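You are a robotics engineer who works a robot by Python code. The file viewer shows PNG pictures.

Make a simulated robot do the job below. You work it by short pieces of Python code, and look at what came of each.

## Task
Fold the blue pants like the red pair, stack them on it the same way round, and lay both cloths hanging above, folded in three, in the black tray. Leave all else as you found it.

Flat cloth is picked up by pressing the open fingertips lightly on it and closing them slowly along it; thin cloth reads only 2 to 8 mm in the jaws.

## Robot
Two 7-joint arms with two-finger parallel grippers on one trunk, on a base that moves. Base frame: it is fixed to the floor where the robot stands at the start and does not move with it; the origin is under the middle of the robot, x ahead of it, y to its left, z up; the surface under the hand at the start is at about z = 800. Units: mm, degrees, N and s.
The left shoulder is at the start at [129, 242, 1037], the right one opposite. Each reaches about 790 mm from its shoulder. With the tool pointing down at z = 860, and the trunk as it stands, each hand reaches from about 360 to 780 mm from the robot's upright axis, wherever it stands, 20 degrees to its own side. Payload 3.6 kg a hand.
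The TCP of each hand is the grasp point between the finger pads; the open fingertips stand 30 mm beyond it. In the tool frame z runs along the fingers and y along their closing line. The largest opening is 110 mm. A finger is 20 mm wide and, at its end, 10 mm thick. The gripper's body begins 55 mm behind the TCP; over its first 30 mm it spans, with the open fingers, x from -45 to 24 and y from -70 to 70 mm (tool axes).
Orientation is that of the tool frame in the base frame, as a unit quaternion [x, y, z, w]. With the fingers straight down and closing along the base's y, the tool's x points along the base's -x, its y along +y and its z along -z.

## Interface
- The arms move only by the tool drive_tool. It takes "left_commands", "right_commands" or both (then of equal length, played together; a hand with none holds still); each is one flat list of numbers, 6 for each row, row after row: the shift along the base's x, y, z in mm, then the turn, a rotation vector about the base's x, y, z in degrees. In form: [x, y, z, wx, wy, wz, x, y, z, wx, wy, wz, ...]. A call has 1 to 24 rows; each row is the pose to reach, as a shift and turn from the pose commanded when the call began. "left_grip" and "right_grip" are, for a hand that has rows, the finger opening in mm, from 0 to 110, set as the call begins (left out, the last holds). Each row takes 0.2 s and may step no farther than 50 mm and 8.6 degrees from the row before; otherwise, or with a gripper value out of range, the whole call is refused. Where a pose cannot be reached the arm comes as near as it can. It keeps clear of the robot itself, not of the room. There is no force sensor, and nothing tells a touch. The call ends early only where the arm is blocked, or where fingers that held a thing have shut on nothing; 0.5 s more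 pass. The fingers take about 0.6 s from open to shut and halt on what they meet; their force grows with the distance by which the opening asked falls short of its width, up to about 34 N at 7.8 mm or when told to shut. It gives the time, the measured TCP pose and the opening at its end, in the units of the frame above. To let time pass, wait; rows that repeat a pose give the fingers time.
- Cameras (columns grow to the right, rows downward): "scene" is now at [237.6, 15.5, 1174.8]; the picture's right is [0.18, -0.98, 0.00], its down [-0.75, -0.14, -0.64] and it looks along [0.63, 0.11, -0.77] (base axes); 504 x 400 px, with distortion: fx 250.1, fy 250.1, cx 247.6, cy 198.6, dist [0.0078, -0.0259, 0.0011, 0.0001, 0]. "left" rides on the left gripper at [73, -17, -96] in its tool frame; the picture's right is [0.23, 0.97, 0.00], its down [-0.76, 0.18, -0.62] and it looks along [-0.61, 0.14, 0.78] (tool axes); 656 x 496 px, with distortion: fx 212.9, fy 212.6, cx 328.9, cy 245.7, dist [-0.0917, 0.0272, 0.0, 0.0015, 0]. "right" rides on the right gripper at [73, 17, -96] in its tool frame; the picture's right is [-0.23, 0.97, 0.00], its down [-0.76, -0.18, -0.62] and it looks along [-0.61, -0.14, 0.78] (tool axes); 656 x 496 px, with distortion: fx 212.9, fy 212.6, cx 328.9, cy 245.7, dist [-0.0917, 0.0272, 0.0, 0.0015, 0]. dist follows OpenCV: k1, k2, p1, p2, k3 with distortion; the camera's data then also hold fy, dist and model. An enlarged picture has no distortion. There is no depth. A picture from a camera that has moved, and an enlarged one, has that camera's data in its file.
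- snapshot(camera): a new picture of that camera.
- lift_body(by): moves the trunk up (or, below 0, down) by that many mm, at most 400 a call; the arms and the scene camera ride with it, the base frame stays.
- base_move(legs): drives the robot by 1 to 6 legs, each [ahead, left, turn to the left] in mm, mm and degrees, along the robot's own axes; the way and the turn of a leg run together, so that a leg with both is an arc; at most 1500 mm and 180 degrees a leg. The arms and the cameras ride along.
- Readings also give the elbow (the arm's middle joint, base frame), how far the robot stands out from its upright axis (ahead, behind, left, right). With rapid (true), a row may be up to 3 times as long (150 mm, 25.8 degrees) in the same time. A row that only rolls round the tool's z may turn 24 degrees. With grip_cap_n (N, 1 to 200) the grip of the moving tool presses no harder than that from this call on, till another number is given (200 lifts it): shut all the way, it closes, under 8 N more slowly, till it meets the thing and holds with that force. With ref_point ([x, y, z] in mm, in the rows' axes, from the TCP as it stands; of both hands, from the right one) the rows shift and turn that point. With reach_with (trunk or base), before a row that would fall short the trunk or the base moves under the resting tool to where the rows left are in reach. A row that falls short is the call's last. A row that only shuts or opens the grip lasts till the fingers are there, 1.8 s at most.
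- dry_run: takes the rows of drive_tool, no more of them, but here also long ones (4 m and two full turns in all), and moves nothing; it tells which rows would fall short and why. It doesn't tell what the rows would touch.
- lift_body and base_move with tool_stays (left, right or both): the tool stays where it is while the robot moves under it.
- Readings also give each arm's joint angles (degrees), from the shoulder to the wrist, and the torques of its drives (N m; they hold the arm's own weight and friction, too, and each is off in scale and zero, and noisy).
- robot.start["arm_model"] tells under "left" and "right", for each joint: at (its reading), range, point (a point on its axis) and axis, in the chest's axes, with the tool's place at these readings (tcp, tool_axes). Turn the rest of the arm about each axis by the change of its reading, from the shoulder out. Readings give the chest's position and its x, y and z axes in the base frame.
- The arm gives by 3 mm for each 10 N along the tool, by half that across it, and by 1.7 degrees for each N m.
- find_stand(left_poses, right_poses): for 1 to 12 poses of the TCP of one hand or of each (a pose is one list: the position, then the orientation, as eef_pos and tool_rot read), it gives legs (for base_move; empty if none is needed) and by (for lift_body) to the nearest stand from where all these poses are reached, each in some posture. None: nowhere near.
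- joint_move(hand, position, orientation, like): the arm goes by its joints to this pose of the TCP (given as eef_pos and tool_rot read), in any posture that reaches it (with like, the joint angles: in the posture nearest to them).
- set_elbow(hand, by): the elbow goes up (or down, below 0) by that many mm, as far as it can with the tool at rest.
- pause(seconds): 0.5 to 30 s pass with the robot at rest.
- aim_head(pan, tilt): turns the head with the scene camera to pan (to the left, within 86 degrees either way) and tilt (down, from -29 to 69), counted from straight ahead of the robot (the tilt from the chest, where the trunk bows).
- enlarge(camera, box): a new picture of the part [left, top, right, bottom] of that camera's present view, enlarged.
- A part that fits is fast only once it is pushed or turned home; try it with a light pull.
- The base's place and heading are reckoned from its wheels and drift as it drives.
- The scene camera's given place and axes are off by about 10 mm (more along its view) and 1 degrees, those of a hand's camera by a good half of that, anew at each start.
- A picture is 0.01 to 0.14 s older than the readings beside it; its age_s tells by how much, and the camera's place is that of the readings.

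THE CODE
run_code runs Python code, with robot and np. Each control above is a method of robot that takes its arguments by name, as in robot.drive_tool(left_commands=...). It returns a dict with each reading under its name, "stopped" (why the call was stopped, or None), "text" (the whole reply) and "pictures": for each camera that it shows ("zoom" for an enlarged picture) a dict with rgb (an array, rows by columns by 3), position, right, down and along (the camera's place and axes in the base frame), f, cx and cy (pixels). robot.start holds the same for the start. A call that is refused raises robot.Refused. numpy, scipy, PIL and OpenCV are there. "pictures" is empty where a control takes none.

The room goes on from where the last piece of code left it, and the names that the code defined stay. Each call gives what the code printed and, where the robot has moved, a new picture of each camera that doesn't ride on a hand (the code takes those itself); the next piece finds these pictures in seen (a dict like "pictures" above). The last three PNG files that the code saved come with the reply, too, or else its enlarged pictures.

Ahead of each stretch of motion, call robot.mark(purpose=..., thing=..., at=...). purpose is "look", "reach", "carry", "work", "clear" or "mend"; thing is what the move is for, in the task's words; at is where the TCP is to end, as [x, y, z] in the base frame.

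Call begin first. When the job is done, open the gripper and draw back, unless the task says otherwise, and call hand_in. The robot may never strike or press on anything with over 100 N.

Request:
begin()

```text
The code runs in /workdir/runs/start0.
time: 0.0
left_eef_pos: [482.4, 242.2, 952.3]
left_tool_rot: [0.004, 1.0, -0.001, 0.001]
left_grip_width: 110.0
left_joint angles: [120.3, 54.8, -84.8, 116.0, 147.3, -125.1, 106.3]
left_joint torques: [11.59, -1.73, 6.37, -1.9, 0.02, -0.03, 0.0]
left_elbow: [327.0, 480.0, 1083.0]
right_eef_pos: [496.2, -78.0, 934.5]
right_tool_rot: [-0.002, 1.0, 0.003, -0.001]
right_grip_width: 110.0
right_joint angles: [131.4, 25.7, -102.1, 105.3, -100.5, 99.9, -134.9]
right_joint torques: [13.53, -0.63, 7.51, -2.42, -0.06, -0.09, -0.07]
right_elbow: [400.0, -351.2, 1149.1]
trunk travel left (down, up): [-156.0, 607.0]
robot x, y, heading: [-1.7, -0.7, 0.3]
stands out: [560.0, 270.0, 550.0, 410.0]
chest position: [110.6, 0.1, 1042.5]
chest axes: [[0.9521, 0.0, -0.3058], [0.0, 1.0, -0.0001], [0.3058, 0.0001, 0.9521]]
head pan, tilt: [10.2, 50.0]
at 0 s; pictures: scene
```

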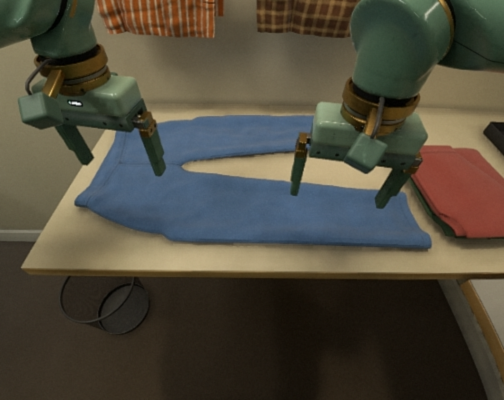

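```python
import json
from PIL import Image
print(robot.start.keys())
print(json.dumps(robot.start['arm_model'],default=str))
def save(p,name,s=1):
    im=Image.fromarray(p['rgb'].astype(np.uint8))
    if s!=1: im=im.resize((int(im.width*s),int(im.height*s)),Image.LANCZOS)
    im.save(name)
P={}
for c in ['left','right','scene']:
    r=robot.snapshot(camera=c)
    p=r['pictures'][c]; P[c+'0']=p
    print({k:v for k,v in p.items() if k!='rgb'})
    save(p,c+'.png',2 if c=='scene' else 1.5)
print(r['text'])
```

```text
dict_keys(['stopped', 'text', 'time', 'left_eef_pos', 'left_tool_rot', 'left_grip_width', 'left_joint angles', 'left_joint torques', 'left_elbow', 'right_eef_pos', 'right_tool_rot', 'right_grip_width', 'right_joint angles', 'right_joint torques', 'right_elbow', 'trunk travel left (down, up)', 'robot x, y, heading', 'stands out', 'chest position', 'chest axes', 'head pan, tilt', 'pictures', 'arm_model'])
{"left": {"at": [120.29, 54.76, -84.79, 115.99, 147.32, -125.14, 106.25], "range": [[-66.0, 170.0], [-23.0, 147.0], [-147.0, 147.0], [2.0, 144.0], [-164.0, 164.0], [-164.0, 164.0], [-172.0, 172.0]], "point": [[19.2, 173.6, 0.1], [19.2, 241.6, 0.1], [65.8, 318.1, 27.4], [193.7, 479.7, 105.3], [249.4, 413.1, 147.9], [322.2, 241.9, 209.0], [339.1, 241.8, 156.7]], "axis": [[0.0, -1.0, -0.0001], [-0.505, -0.0001, 0.8631], [-0.498, -0.8167, -0.2914], [0.5669, -0.0523, -0.8222], [-0.3716, 0.8745, -0.3118], [-0.9428, 0.25, 0.2206], [-0.3076, 0.0011, 0.9515]], "slides": [false, false, false, false, false, false, false], "tcp": [380.6, 241.7, 28.2], "tool_axes": [[-0.9515, 0.0085, -0.3076], [0.0085, 1.0, 0.0016], [0.3076, -0.0011, -0.9515]]}, "right": {"at": [131.38, 25.71, -102.1, 105.29, -100.48, 99.9, -134.87], "range": [[-66.0, 170.0], [-23.0, 147.0], [-147.0, 147.0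], [2.0, 144.0], [-164.0, 164.0], [-164.0, 164.0], [-172.0, 172.0]], "point": [[19.2, -173.8, 0.1], [19.2, -241.8, 0.1], [82.4, -282.4, 55.9], [243.3, -351.5, 189.6], [290.0, -268.1, 203.8], [341.5, -79.2, 196.4], [358.2, -79.0, 144.0]], "axis": [[0.0, -1.0, -0.0001], [0.6615, 0.0001, -0.7499], [0.6757, -0.4339, 0.596], [-0.5786, 0.1888, 0.7934], [0.2625, 0.9642, -0.038], [-0.435, 0.6112, -0.6613], [0.3051, 0.0052, -0.9523]], "slides": [false, false, false, false, false, false, false], "tcp": [399.4, -78.3, 15.5], "tool_axes": [[-0.9523, -0.0038, -0.3051], [-0.0052, 1.0, 0.0038], [0.3051, 0.0052, -0.9523]]}}
{'position': array([ 408.1,  226.1, 1048.6]), 'right': array([-0.2194,  0.9757, -0.0027]), 'down': array([0.763 , 0.1733, 0.6229]), 'along': array([ 0.6081,  0.1345, -0.7823]), 'f': 212.9, 'cx': 328.9, 'cy': 245.7, 'fy': 212.6, 'dist': array([-0.0917,  0.0272,  0.    ,  0.0015,  0.    ]), 'model': 'radial', 'age_s': 0.031}
{'position': array([ 423.7,  -61.4, 1030.3]), 'right': array([0.2231, 0.9748, 0.0031]), 'down': array([ 0.7639, -0.1767,  0.6207]), 'along': array([ 0.6056, -0.1362, -0.784 ]), 'f': 212.9, 'cx': 328.9, 'cy': 245.7, 'fy': 212.6, 'dist': array([-0.0917,  0.0272,  0.    ,  0.0015,  0.    ]), 'model': 'radial', 'age_s': 0.037}
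{'position': array([ 237.6,   15.5, 1174.8]), 'right': array([ 0.1774, -0.9841,  0.    ]), 'down': array([-0.7545, -0.1359, -0.6421]), 'along': array([ 0.6319,  0.1139, -0.7666]), 'f': 250.1, 'cx': 247.6, 'cy': 198.6, 'fy': 250.1, 'dist': array([ 0.0078, -0.0259,  0.0011,  0.0001,  0.    ]), 'model': 'radial', 'age_s': 0.02}
taken
at 0 s; pictures: left.png, right.png, scene.png
```

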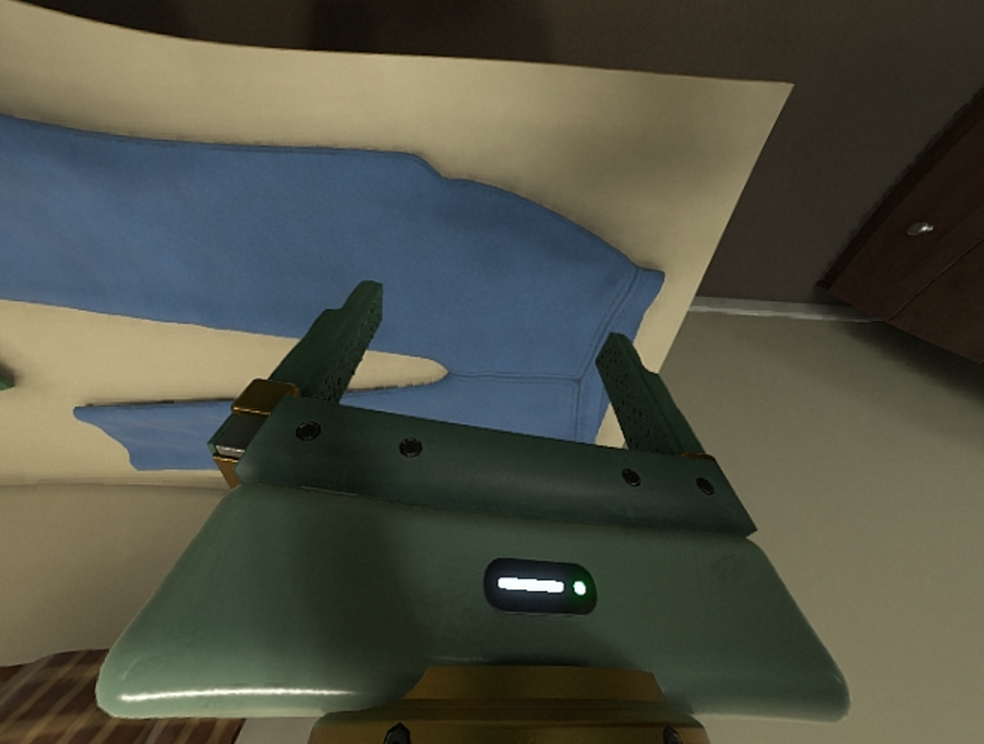

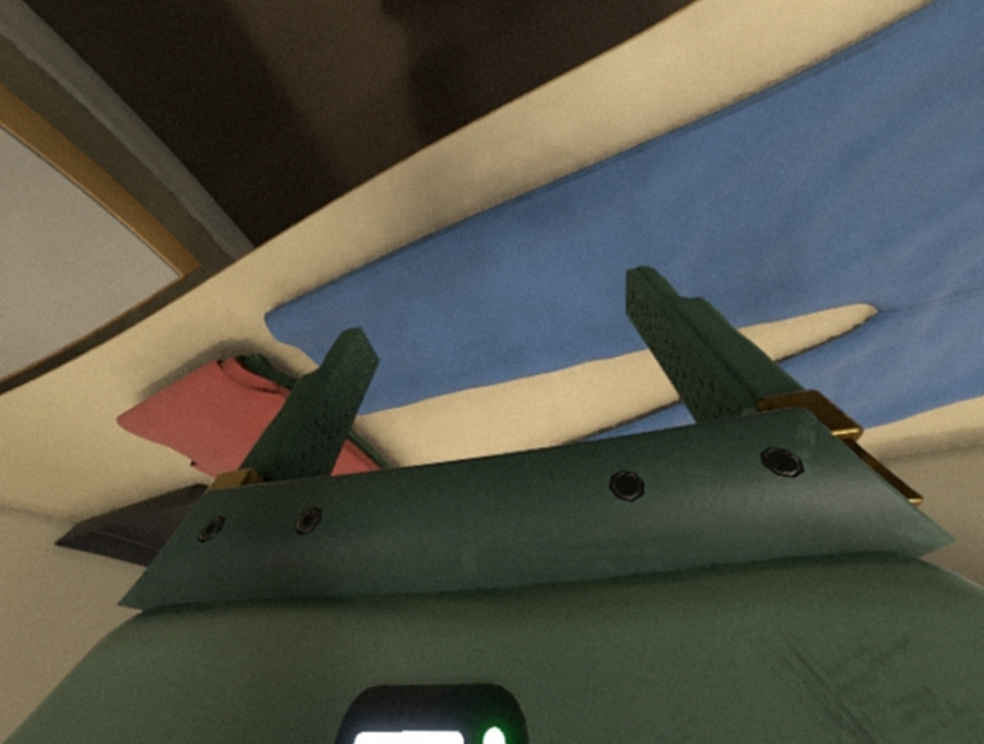

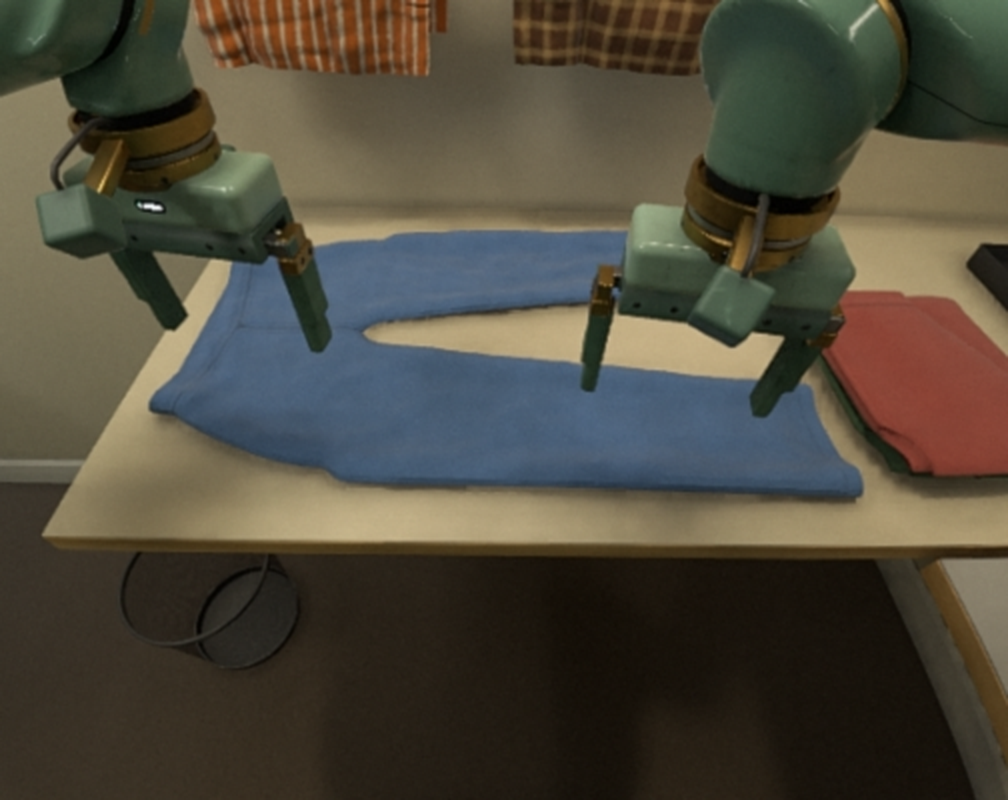

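```python
robot.mark(purpose='look',thing='red pair and black tray',at=[496,-78,934])
r=robot.aim_head(pan=-35,tilt=42)
print(r['text'])
p=robot.snapshot(camera='scene')['pictures']['scene'];P['s_right']=p
save(p,'a.png',2)
```

```text
time: 1.5
left_eef_pos: [482.1, 242.1, 952.7]
left_tool_rot: [0.004, 1.0, -0.001, 0.0]
left_grip_width: 110.0
left_joint angles: [120.4, 54.8, -84.8, 116.0, 147.5, -125.2, 106.3]
left_joint torques: [11.55, -1.83, 6.35, -1.95, 0.06, -0.02, 0.0]
left_elbow: [326.9, 479.9, 1084.1]
right_eef_pos: [496.4, -78.0, 934.3]
right_tool_rot: [-0.002, 1.0, 0.003, -0.001]
right_grip_width: 110.0
right_joint angles: [131.3, 25.7, -102.1, 105.2, -100.5, 99.9, -134.9]
right_joint torques: [13.63, -0.5, 7.63, -2.56, -0.02, -0.11, -0.04]
right_elbow: [400.0, -350.9, 1147.9]
trunk travel left (down, up): [-156.0, 607.0]
robot x, y, heading: [-1.7, -0.7, 0.3]
stands out: [560.0, 270.0, 550.0, 410.0]
chest position: [110.6, 0.1, 1042.5]
chest axes: [[0.9521, 0.0, -0.3058], [0.0, 1.0, -0.0001], [0.3058, 0.0001, 0.9521]]
head pan, tilt: [-34.8, 42.1]
at 2 s; pictures: scene, a.png
```

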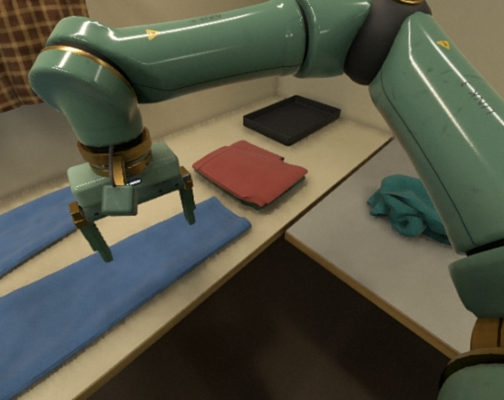

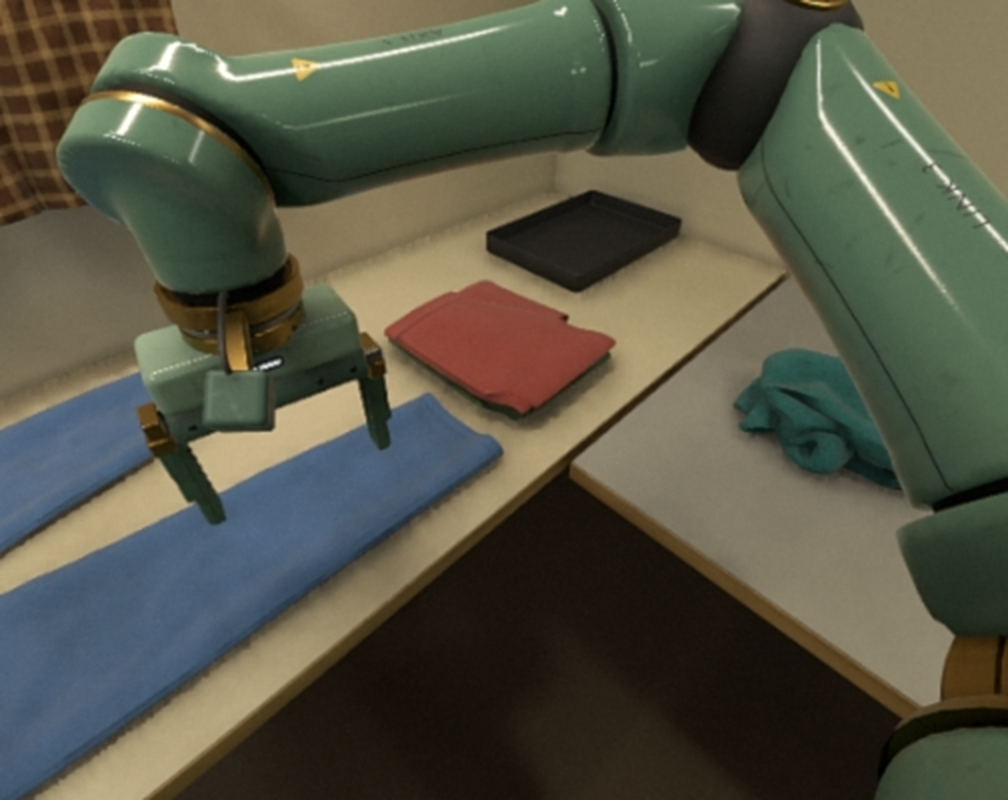

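```python
r=robot.enlarge(camera='scene',box=[180,125,320,225]);p=r['pictures']['zoom'];P['z_red']=p;save(p,'a.png');print(p['rgb'].shape,{k:v for k,v in p.items() if k!='rgb'})
r=robot.enlarge(camera='scene',box=[230,80,350,160]);p=r['pictures']['zoom'];P['z_tray']=p;save(p,'b.png')
r=robot.enlarge(camera='right',box=[60,210,280,350]);p=r['pictures']['zoom'];P['z_red_r']=p;save(p,'c.png')
```

```text
(396, 504, 3) {'position': array([ 230. ,  -54. , 1187.4]), 'right': array([-5.714e-01, -8.207e-01,  5.000e-04]), 'down': array([-0.5505,  0.3829, -0.7418]), 'along': array([ 0.6086, -0.4241, -0.6706]), 'f': 900.5, 'cx': 243.4, 'cy': 282.8, 'age_s': 0.048}
at 2 s; pictures: a.png, b.png, c.png
```

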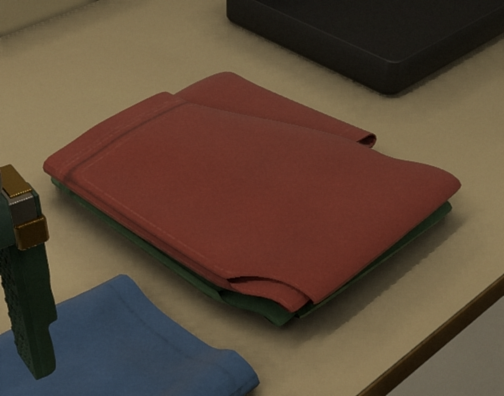

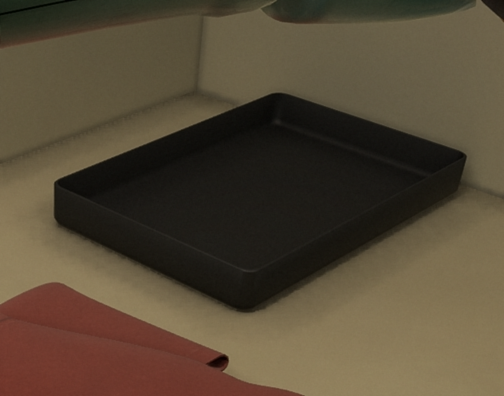

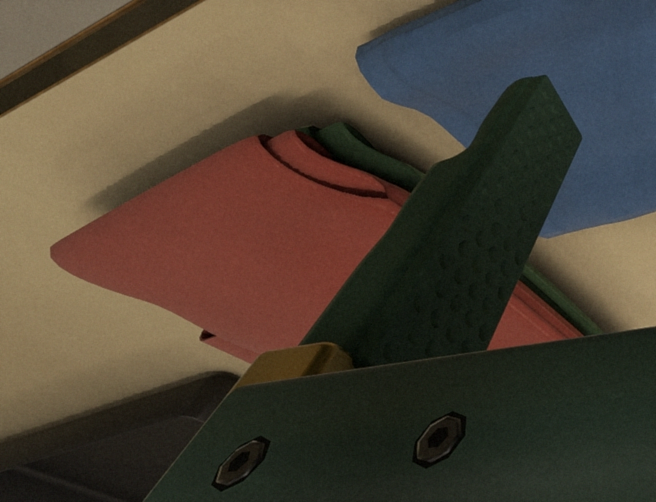

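```python
def zoom(cam,box,name,s=2,key=None,gain=1.0):
    p=robot.enlarge(camera=cam,box=box)['pictures']['zoom']
    if key: P[key]=p
    q=dict(p); q['rgb']=np.clip(p['rgb']*gain,0,255)
    save(q,name,s); return p
zoom('scene',[186,135,266,198],'a.png',gain=1.7)
zoom('scene',[228,165,312,215],'b.png',gain=1.7)
zoom('scene',[230,133,310,196],'c.png',gain=1.7);
```

```text
at 2 s; pictures: a.png, b.png, c.png
```

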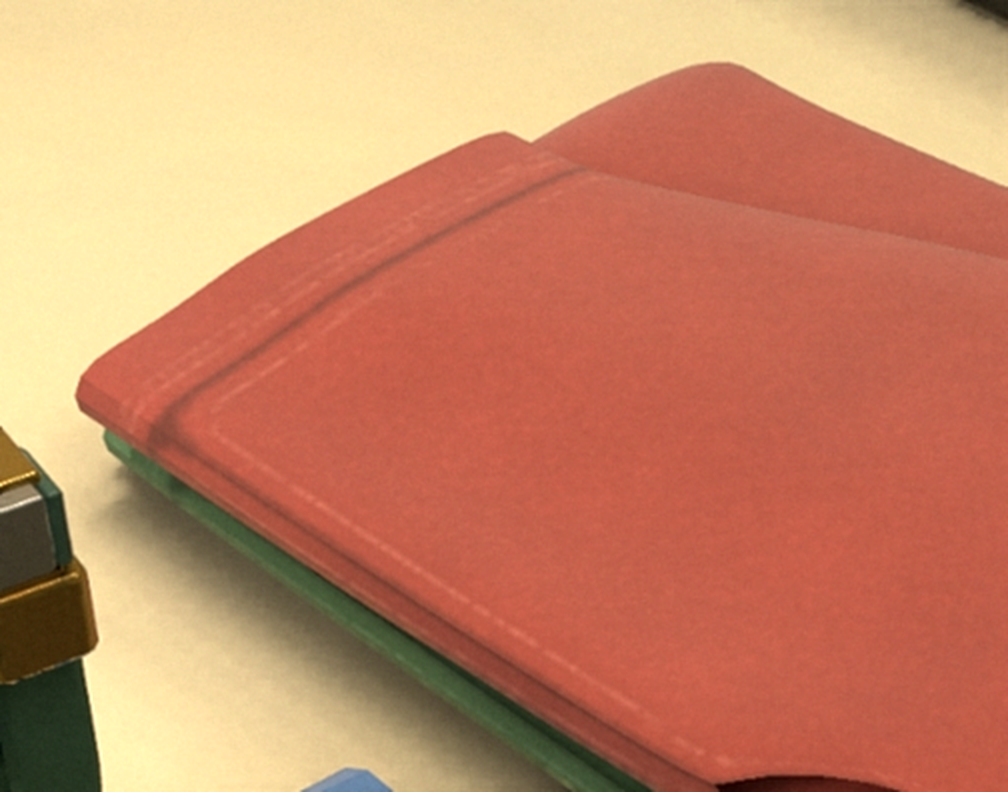

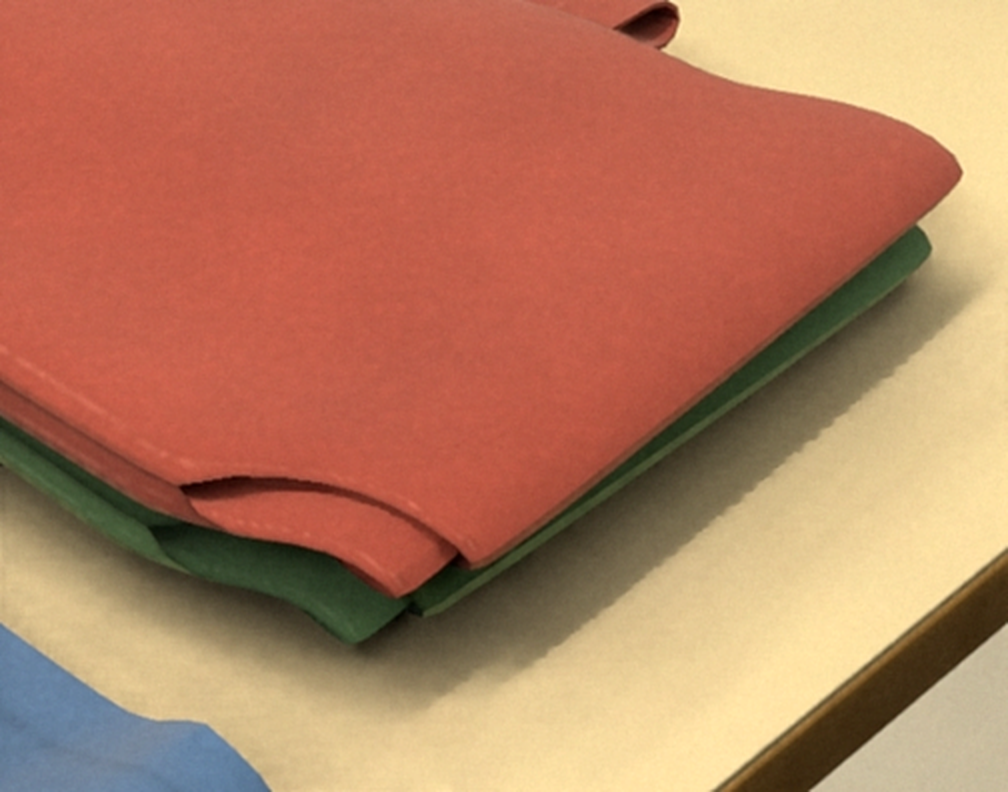

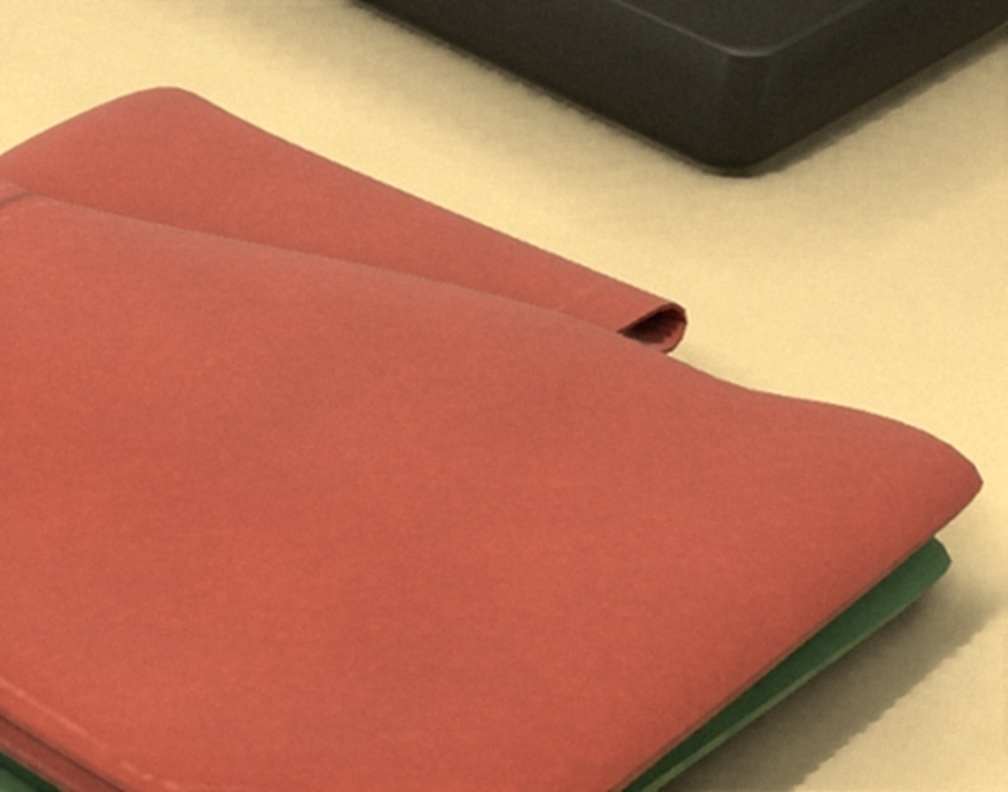

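```python
import cv2
def ray(p,u,v):
    K=np.array([[p['f'],0,p['cx']],[0,p.get('fy',p['f']),p['cy']],[0,0,1.]])
    d=np.array(p['dist'],float) if 'dist' in p and p['dist'] is not None else np.zeros(5)
    n=cv2.undistortPointsIter(np.array([[[u,v]]],float),K,d,None,None,(cv2.TERM_CRITERIA_COUNT,50,0))[0,0]
    w=n[0]*np.array(p['right'])+n[1]*np.array(p['down'])+np.array(p['along'])
    return w/np.linalg.norm(w)
def hit(p,u,v,z=800,ax=2):
    d=ray(p,u,v);o=np.array(p['position'],float);return o+d*(z-o[ax])/d[ax]
def proj(p,X):
    X=np.asarray(X,float);D=X-np.array(p['position'],float)
    a=D@np.array(p['along']);x=D@np.array(p['right'])/a;y=D@np.array(p['down'])/a
    bad=a<=1
    if 'dist' in p and p['dist'] is not None:
        k1,k2,p1,p2,k3=p['dist'];r2=x*x+y*y;k=1+k1*r2+k2*r2*r2+k3*r2**3
        bad=bad|(r2>(2.2 if p['f']>240 else 5))
        x,y=x*k+2*p1*x*y+p2*(r2+2*x*x),y*k+p1*(r2+2*y*y)+2*p2*x*y
    u=x*p['f']+p['cx'];v=y*p.get('fy',p['f'])+p['cy']
    return np.where(bad,-1e4,u),np.where(bad,-1e4,v)
def tri(obs):
    A=np.zeros((3,3));b=np.zeros(3)
    for p,u,v in obs:
        d=ray(p,u,v);M=np.eye(3)-np.outer(d,d);A+=M;b+=M@np.array(p['position'],float)
    X=np.linalg.solve(A,b)
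    return X,[float(np.linalg.norm(np.cross(ray(p,u,v),X-p['position']))) for p,u,v in obs]
def top(p,name,xr=(300,950),yr=(-600,600),z=800,s=1.0,gain=1.3,grid=50):
    xs=np.arange(xr[1],xr[0],-1/s);ys=np.arange(yr[1],yr[0],-1/s)
    Y,X=np.meshgrid(ys,xs);u,v=proj(p,np.stack([X,Y,np.full_like(X,z)],-1))
    im=cv2.remap(p['rgb'].astype(np.uint8),u.astype(np.float32),v.astype(np.float32),cv2.INTER_CUBIC)
    im=np.clip(im*gain,0,255).astype(np.uint8)
    ov=im.copy()
    for x in range(int(np.ceil(xr[0]/grid)*grid),xr[1],grid):
        r=int((xr[1]-x)*s);cv2.line(ov,(0,r),(im.shape[1],r),(255,255,255),1)
    for y in range(int(np.ceil(yr[0]/grid)*grid),yr[1],grid):
        c=int((yr[1]-y)*s);cv2.line(ov,(c,0),(c,im.shape[0]),(255,255,255),1)
    im=cv2.addWeighted(im,.78,ov,.22,0)
    for x in range(int(np.ceil(xr[0]/grid)*grid),xr[1],grid):
        cv2.putText(im,str(x),(2,int((xr[1]-x)*s)+4),0,.4,(255,255,0),1)
    for y in range(int(np.ceil(yr[0]/grid)*grid),yr[1],grid):
        cv2.putText(im,str(y),(int((yr[1]-y)*s)-14,12),0,.38,(255,255,0),1)
    if name: Image.fromarray(im).save(name)
    return im
top(P['scene0'],'a.png',yr=(-600,600))
top(P['s_right'],'b.png',xr=(200,1000),yr=(-1200,100))
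top(P['left0'],'c.png',yr=(-600,600));
print(tri([(P['scene0'],22,269),(P['left0'],794/1.5,84/1.5)]))
print(tri([(P['scene0'],181,167),(P['left0'],448/1.5,373/1.5),(P['right0'],877/1.5,311/1.5)]))
print(tri([(P['scene0'],75,204),(P['left0'],664/1.5,273/1.5)]))
```

```text
(array([341.60294925, 407.22020944, 790.34565216]), [2.724245814975259, 2.7242458149752564])
(array([607.98145393, 226.58121067, 806.46369401]), [3.7949014035094164, 3.018915959586834, 0.8116453437880241])
(array([465.68431517, 375.63258991, 816.8729258 ]), [3.3579320091103986, 3.357932009110243])
at 2 s; pictures: a.png, b.png, c.png
```

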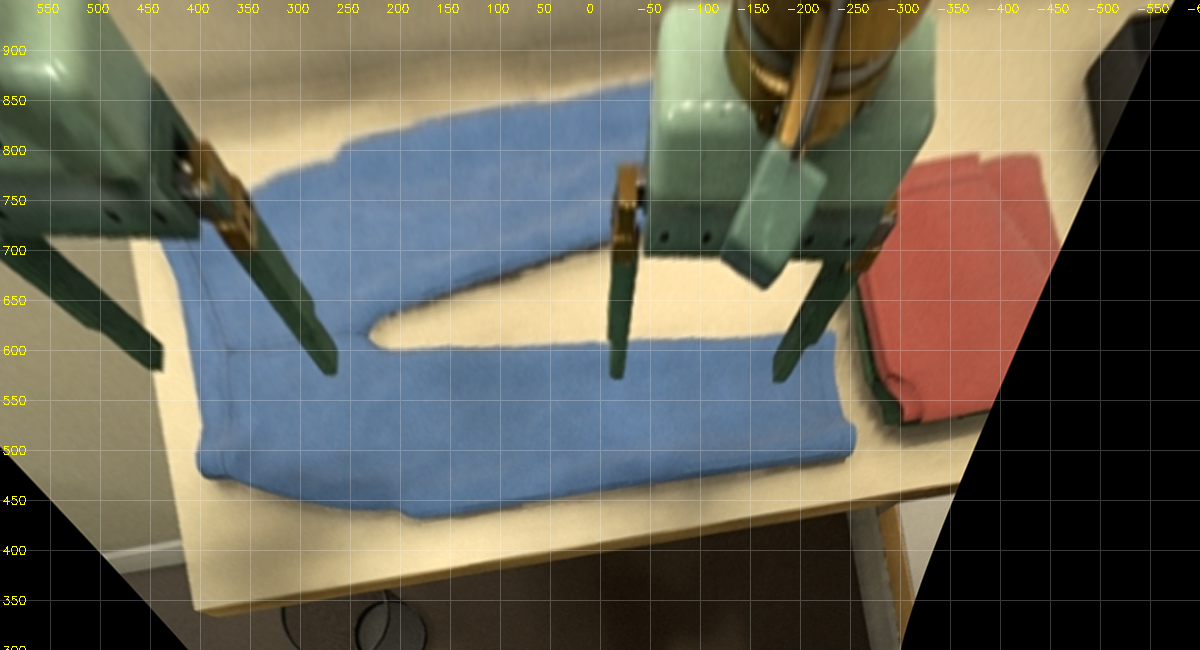

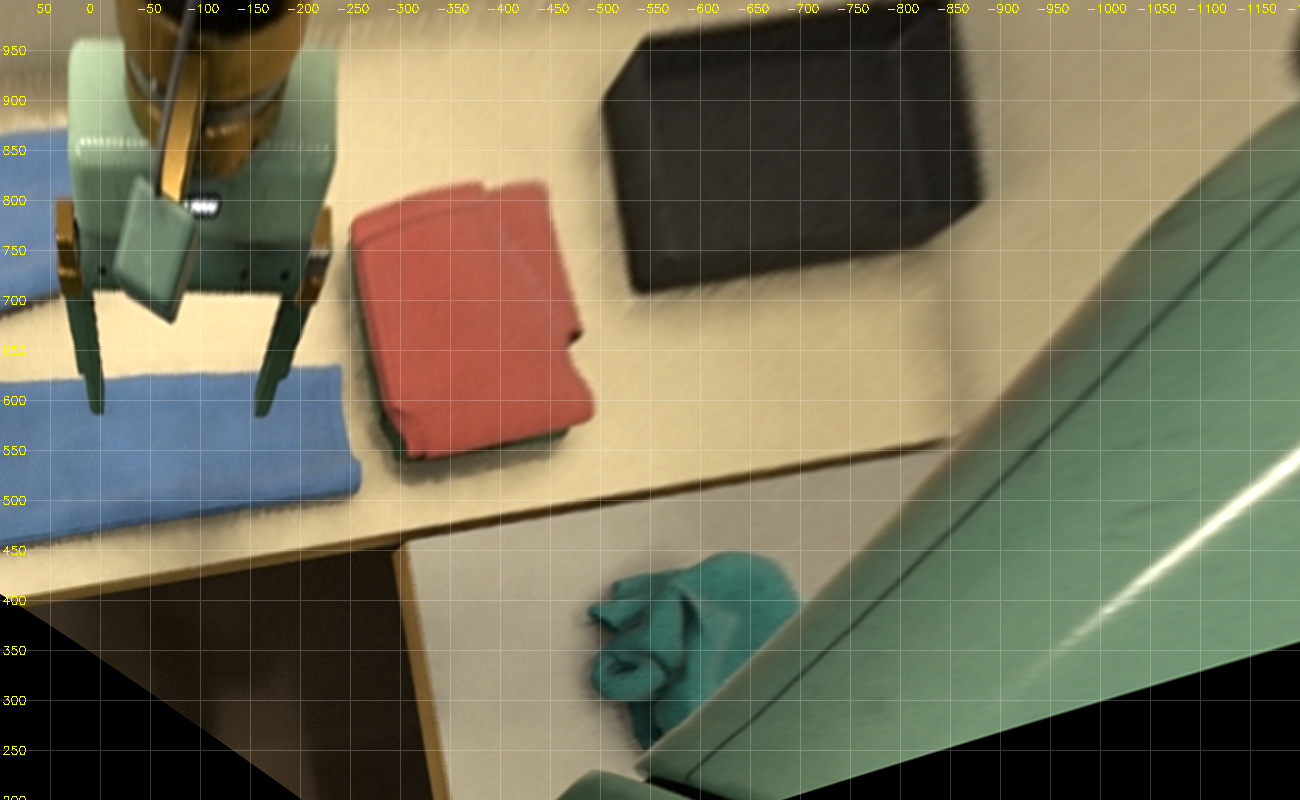

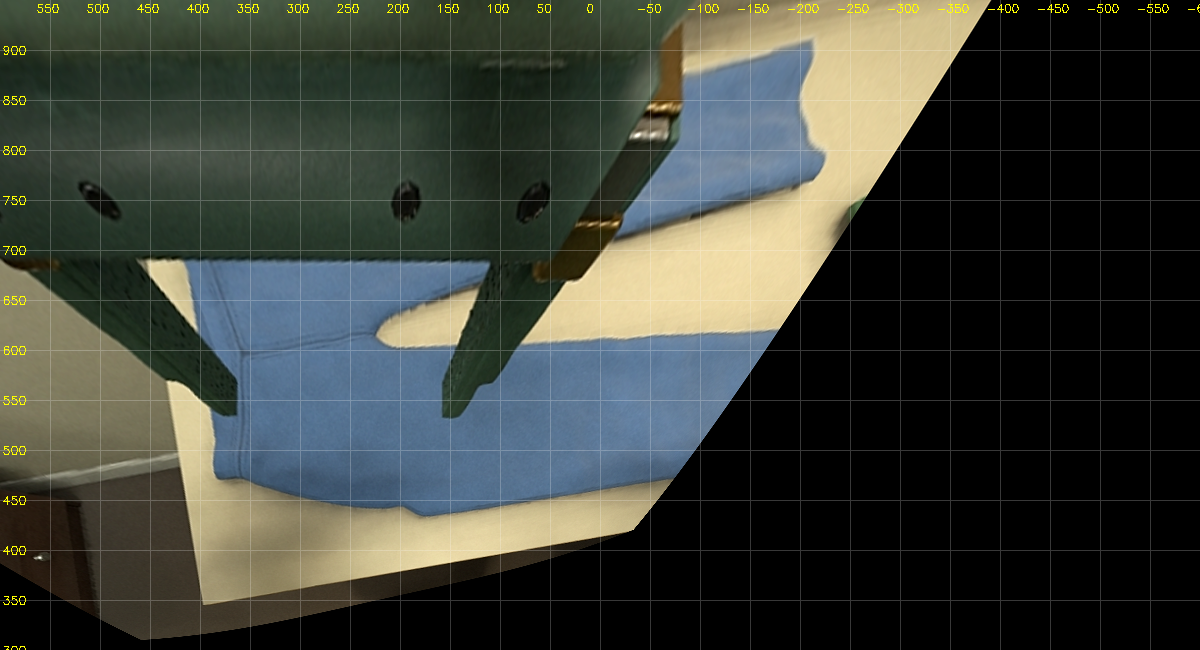

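```python
robot.mark(purpose='look',thing='cloths hanging above',at=[496,-78,934])
r=robot.aim_head(pan=10,tilt=8)
p=robot.snapshot(camera='scene')['pictures']['scene'];P['s_up']=p
print({k:v for k,v in p.items() if k!='rgb'})
save(p,'a.png',2)
```

```text
{'position': array([ 258.2,   18.9, 1249.5]), 'right': array([ 0.1746, -0.9846,  0.    ]), 'down': array([-0.1363, -0.0241, -0.9904]), 'along': array([ 0.9752,  0.1729, -0.1384]), 'f': 250.1, 'cx': 247.6, 'cy': 198.6, 'fy': 250.1, 'dist': array([ 0.0078, -0.0259,  0.0011,  0.0001,  0.    ]), 'model': 'radial', 'age_s': 0.033}
at 3 s; pictures: scene, a.png
```

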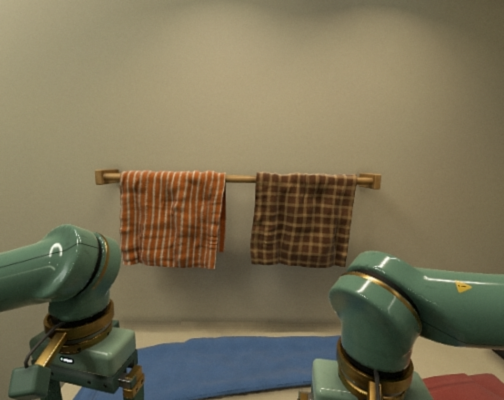

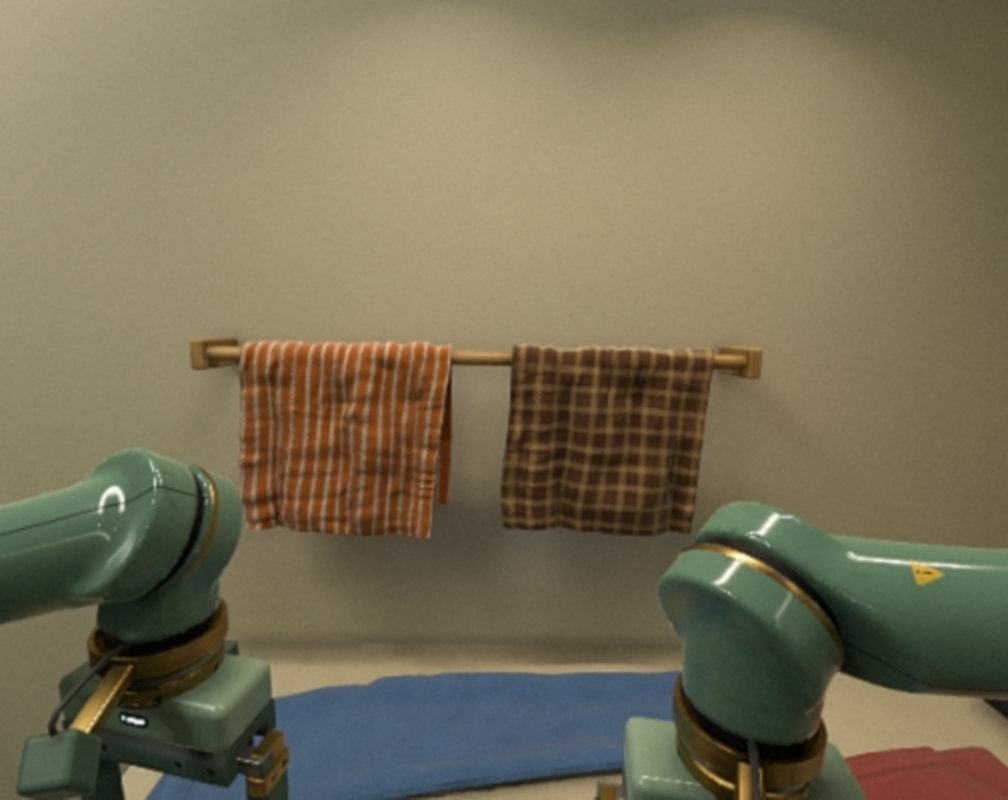

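```python
zoom('scene',[88,160,240,280],'a.png',key='z_or',gain=1.4)
zoom('scene',[240,160,392,280],'b.png',key='z_br',gain=1.4)
print(tri([(P['scene0'],429/2,75/2),(P['s_up'],431/2,537/2)]))
print(tri([(P['scene0'],514/2,64/2),(P['s_up'],502/2,528/2)]))
print(tri([(P['scene0'],217/2,67/2),(P['s_up'],247/2,529/2)]))
print(tri([(P['scene0'],447/2,32/2),(P['s_up'],447/2,503/2)]))
top(P['s_up'],'c.png',xr=(600,1100),yr=(-600,600));
```

```text
(array([869.28720273, 210.65077573, 972.39299029]), [3.4481558043311633, 3.448155804331075])
(array([889.46162613, 116.36272232, 983.00371588]), [5.2108791650615505, 5.210879165061581])
(array([831.37401101, 454.46114079, 981.49981589]), [3.8139946876261175, 3.813994687626093])
(array([ 909.2345899 ,  197.95322803, 1005.72550799]), [4.740857432363522, 4.740857432363597])
at 3 s; pictures: a.png, b.png, c.png
```

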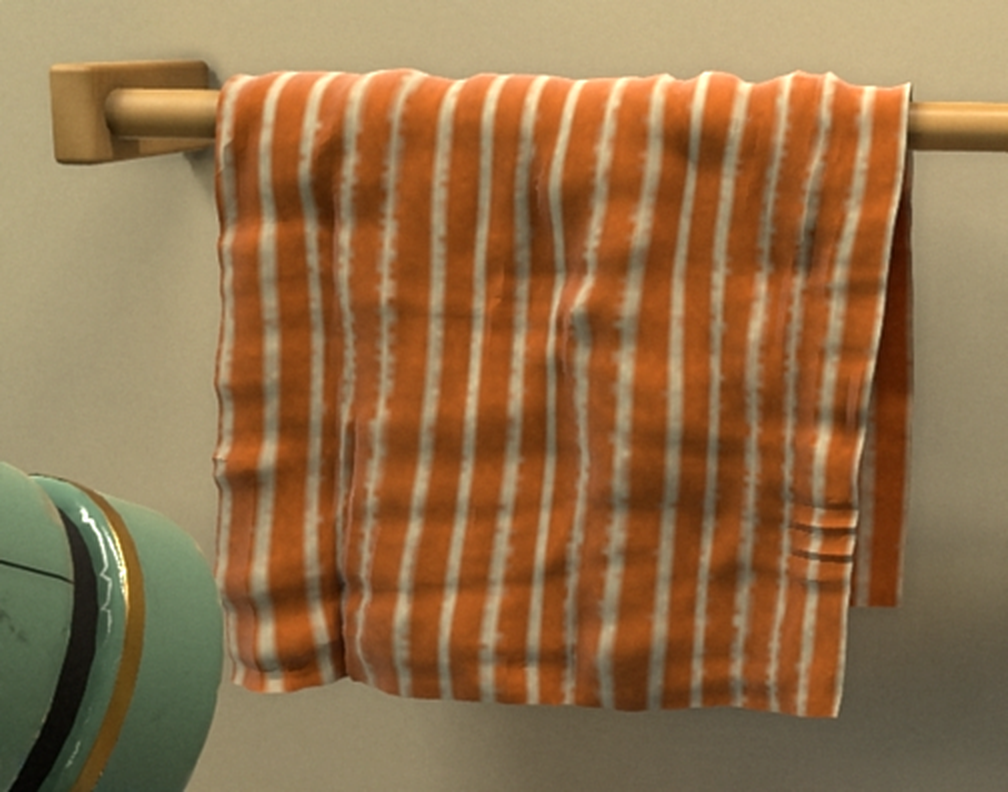

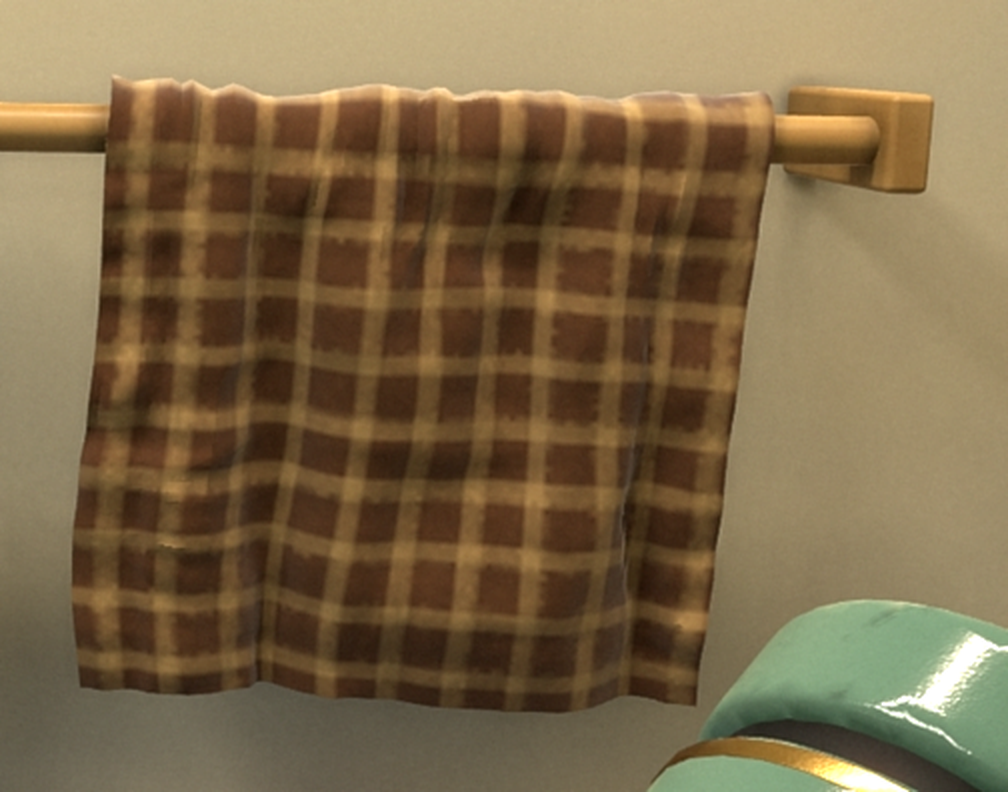

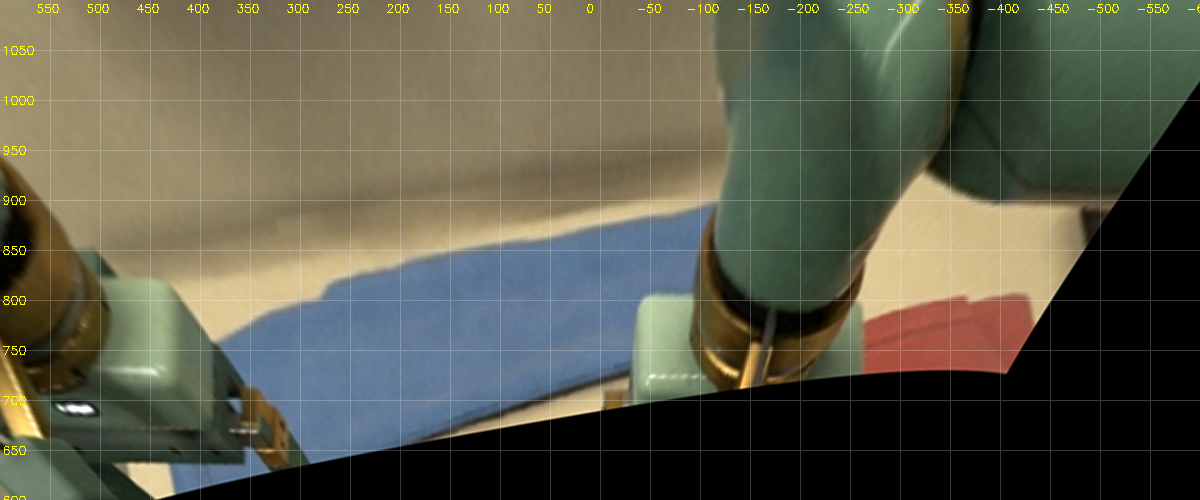

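```python
zoom('left',[260,80,480,300],'a.png',s=1.6,gain=1.4)
zoom('left',[30,230,180,340],'b.png',s=1.6,gain=1.4)
zoom('right',[100,190,250,300],'c.png',s=1.6,gain=1.8);
```

```text
at 3 s; pictures: a.png, b.png, c.png
```

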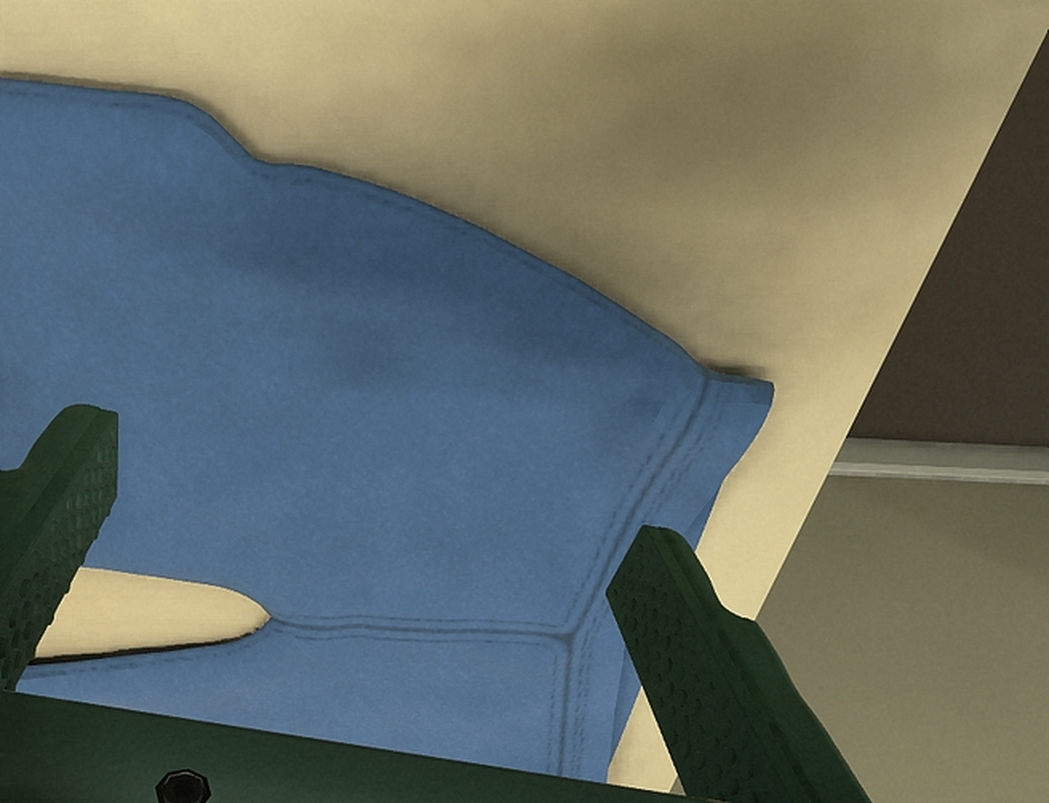

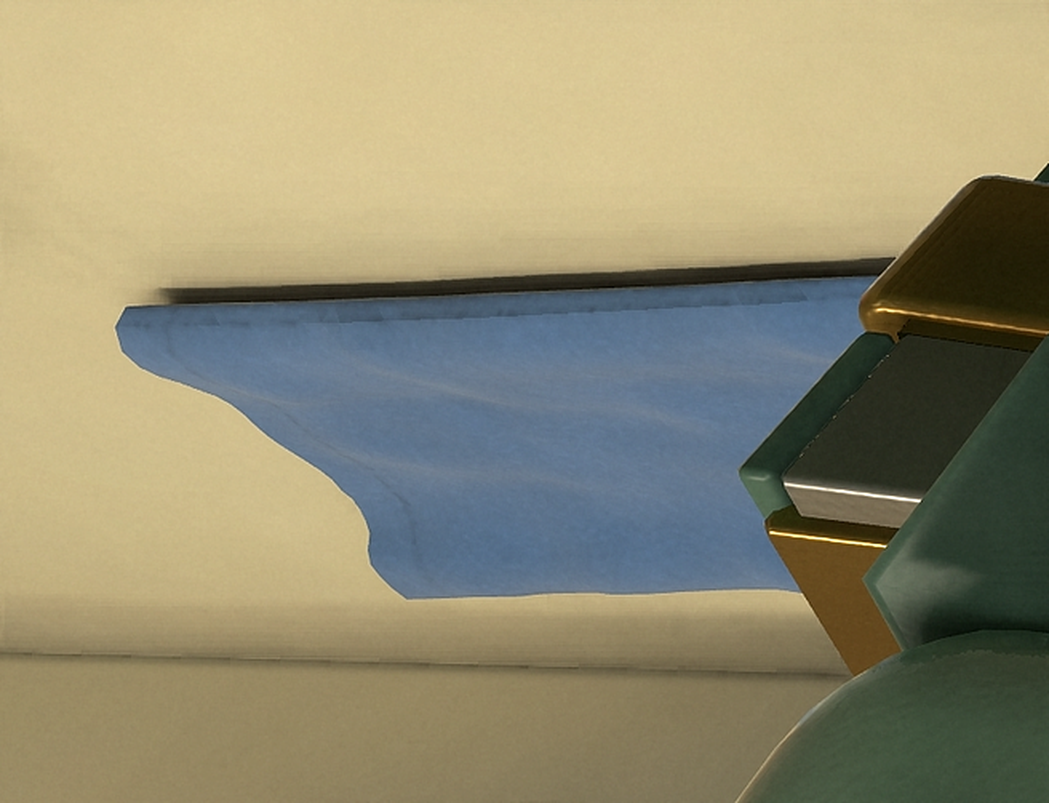

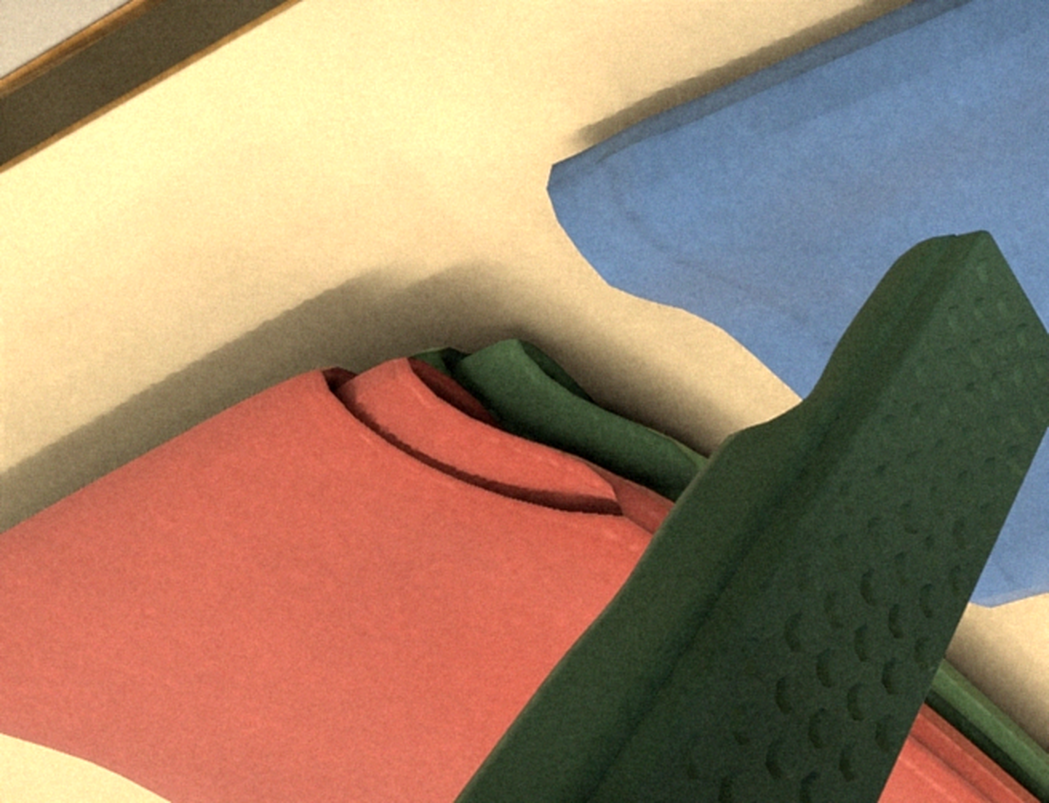

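```python
TH=np.radians(9.7)
Rt=np.array([[np.cos(TH),-np.sin(TH),0],[np.sin(TH),np.cos(TH),0],[0,0,1]])
def W(a,b,z): return Rt@np.array([a,b,z],float)
def T(X): return Rt.T@np.asarray(X,float)
def tp(p):
    q=dict(p)
    for k in ['position','right','down','along']: q[k]=T(p[k])
    return q
im=Image.open('c.png')
p=P['z_red'];im=Image.fromarray(np.clip(p['rgb']*2.2,0,255).astype(np.uint8)).crop((320,105,410,175)).resize((900,700),Image.BICUBIC);im.save('a.png')
top(tp(P['z_red']),'b.png',xr=(400,780),yr=(-640,-300),z=825,s=2.5,gain=1.8)
A=top(tp(P['scene0']),None,xr=(380,950),yr=(-450,400),z=806,s=1.2)
B=top(tp(P['left0']),None,xr=(380,950),yr=(-450,400),z=806,s=1.2)
Image.fromarray(np.vstack([A,B])).save('c.png')
```

```text
at 3 s; pictures: a.png, b.png, c.png
```

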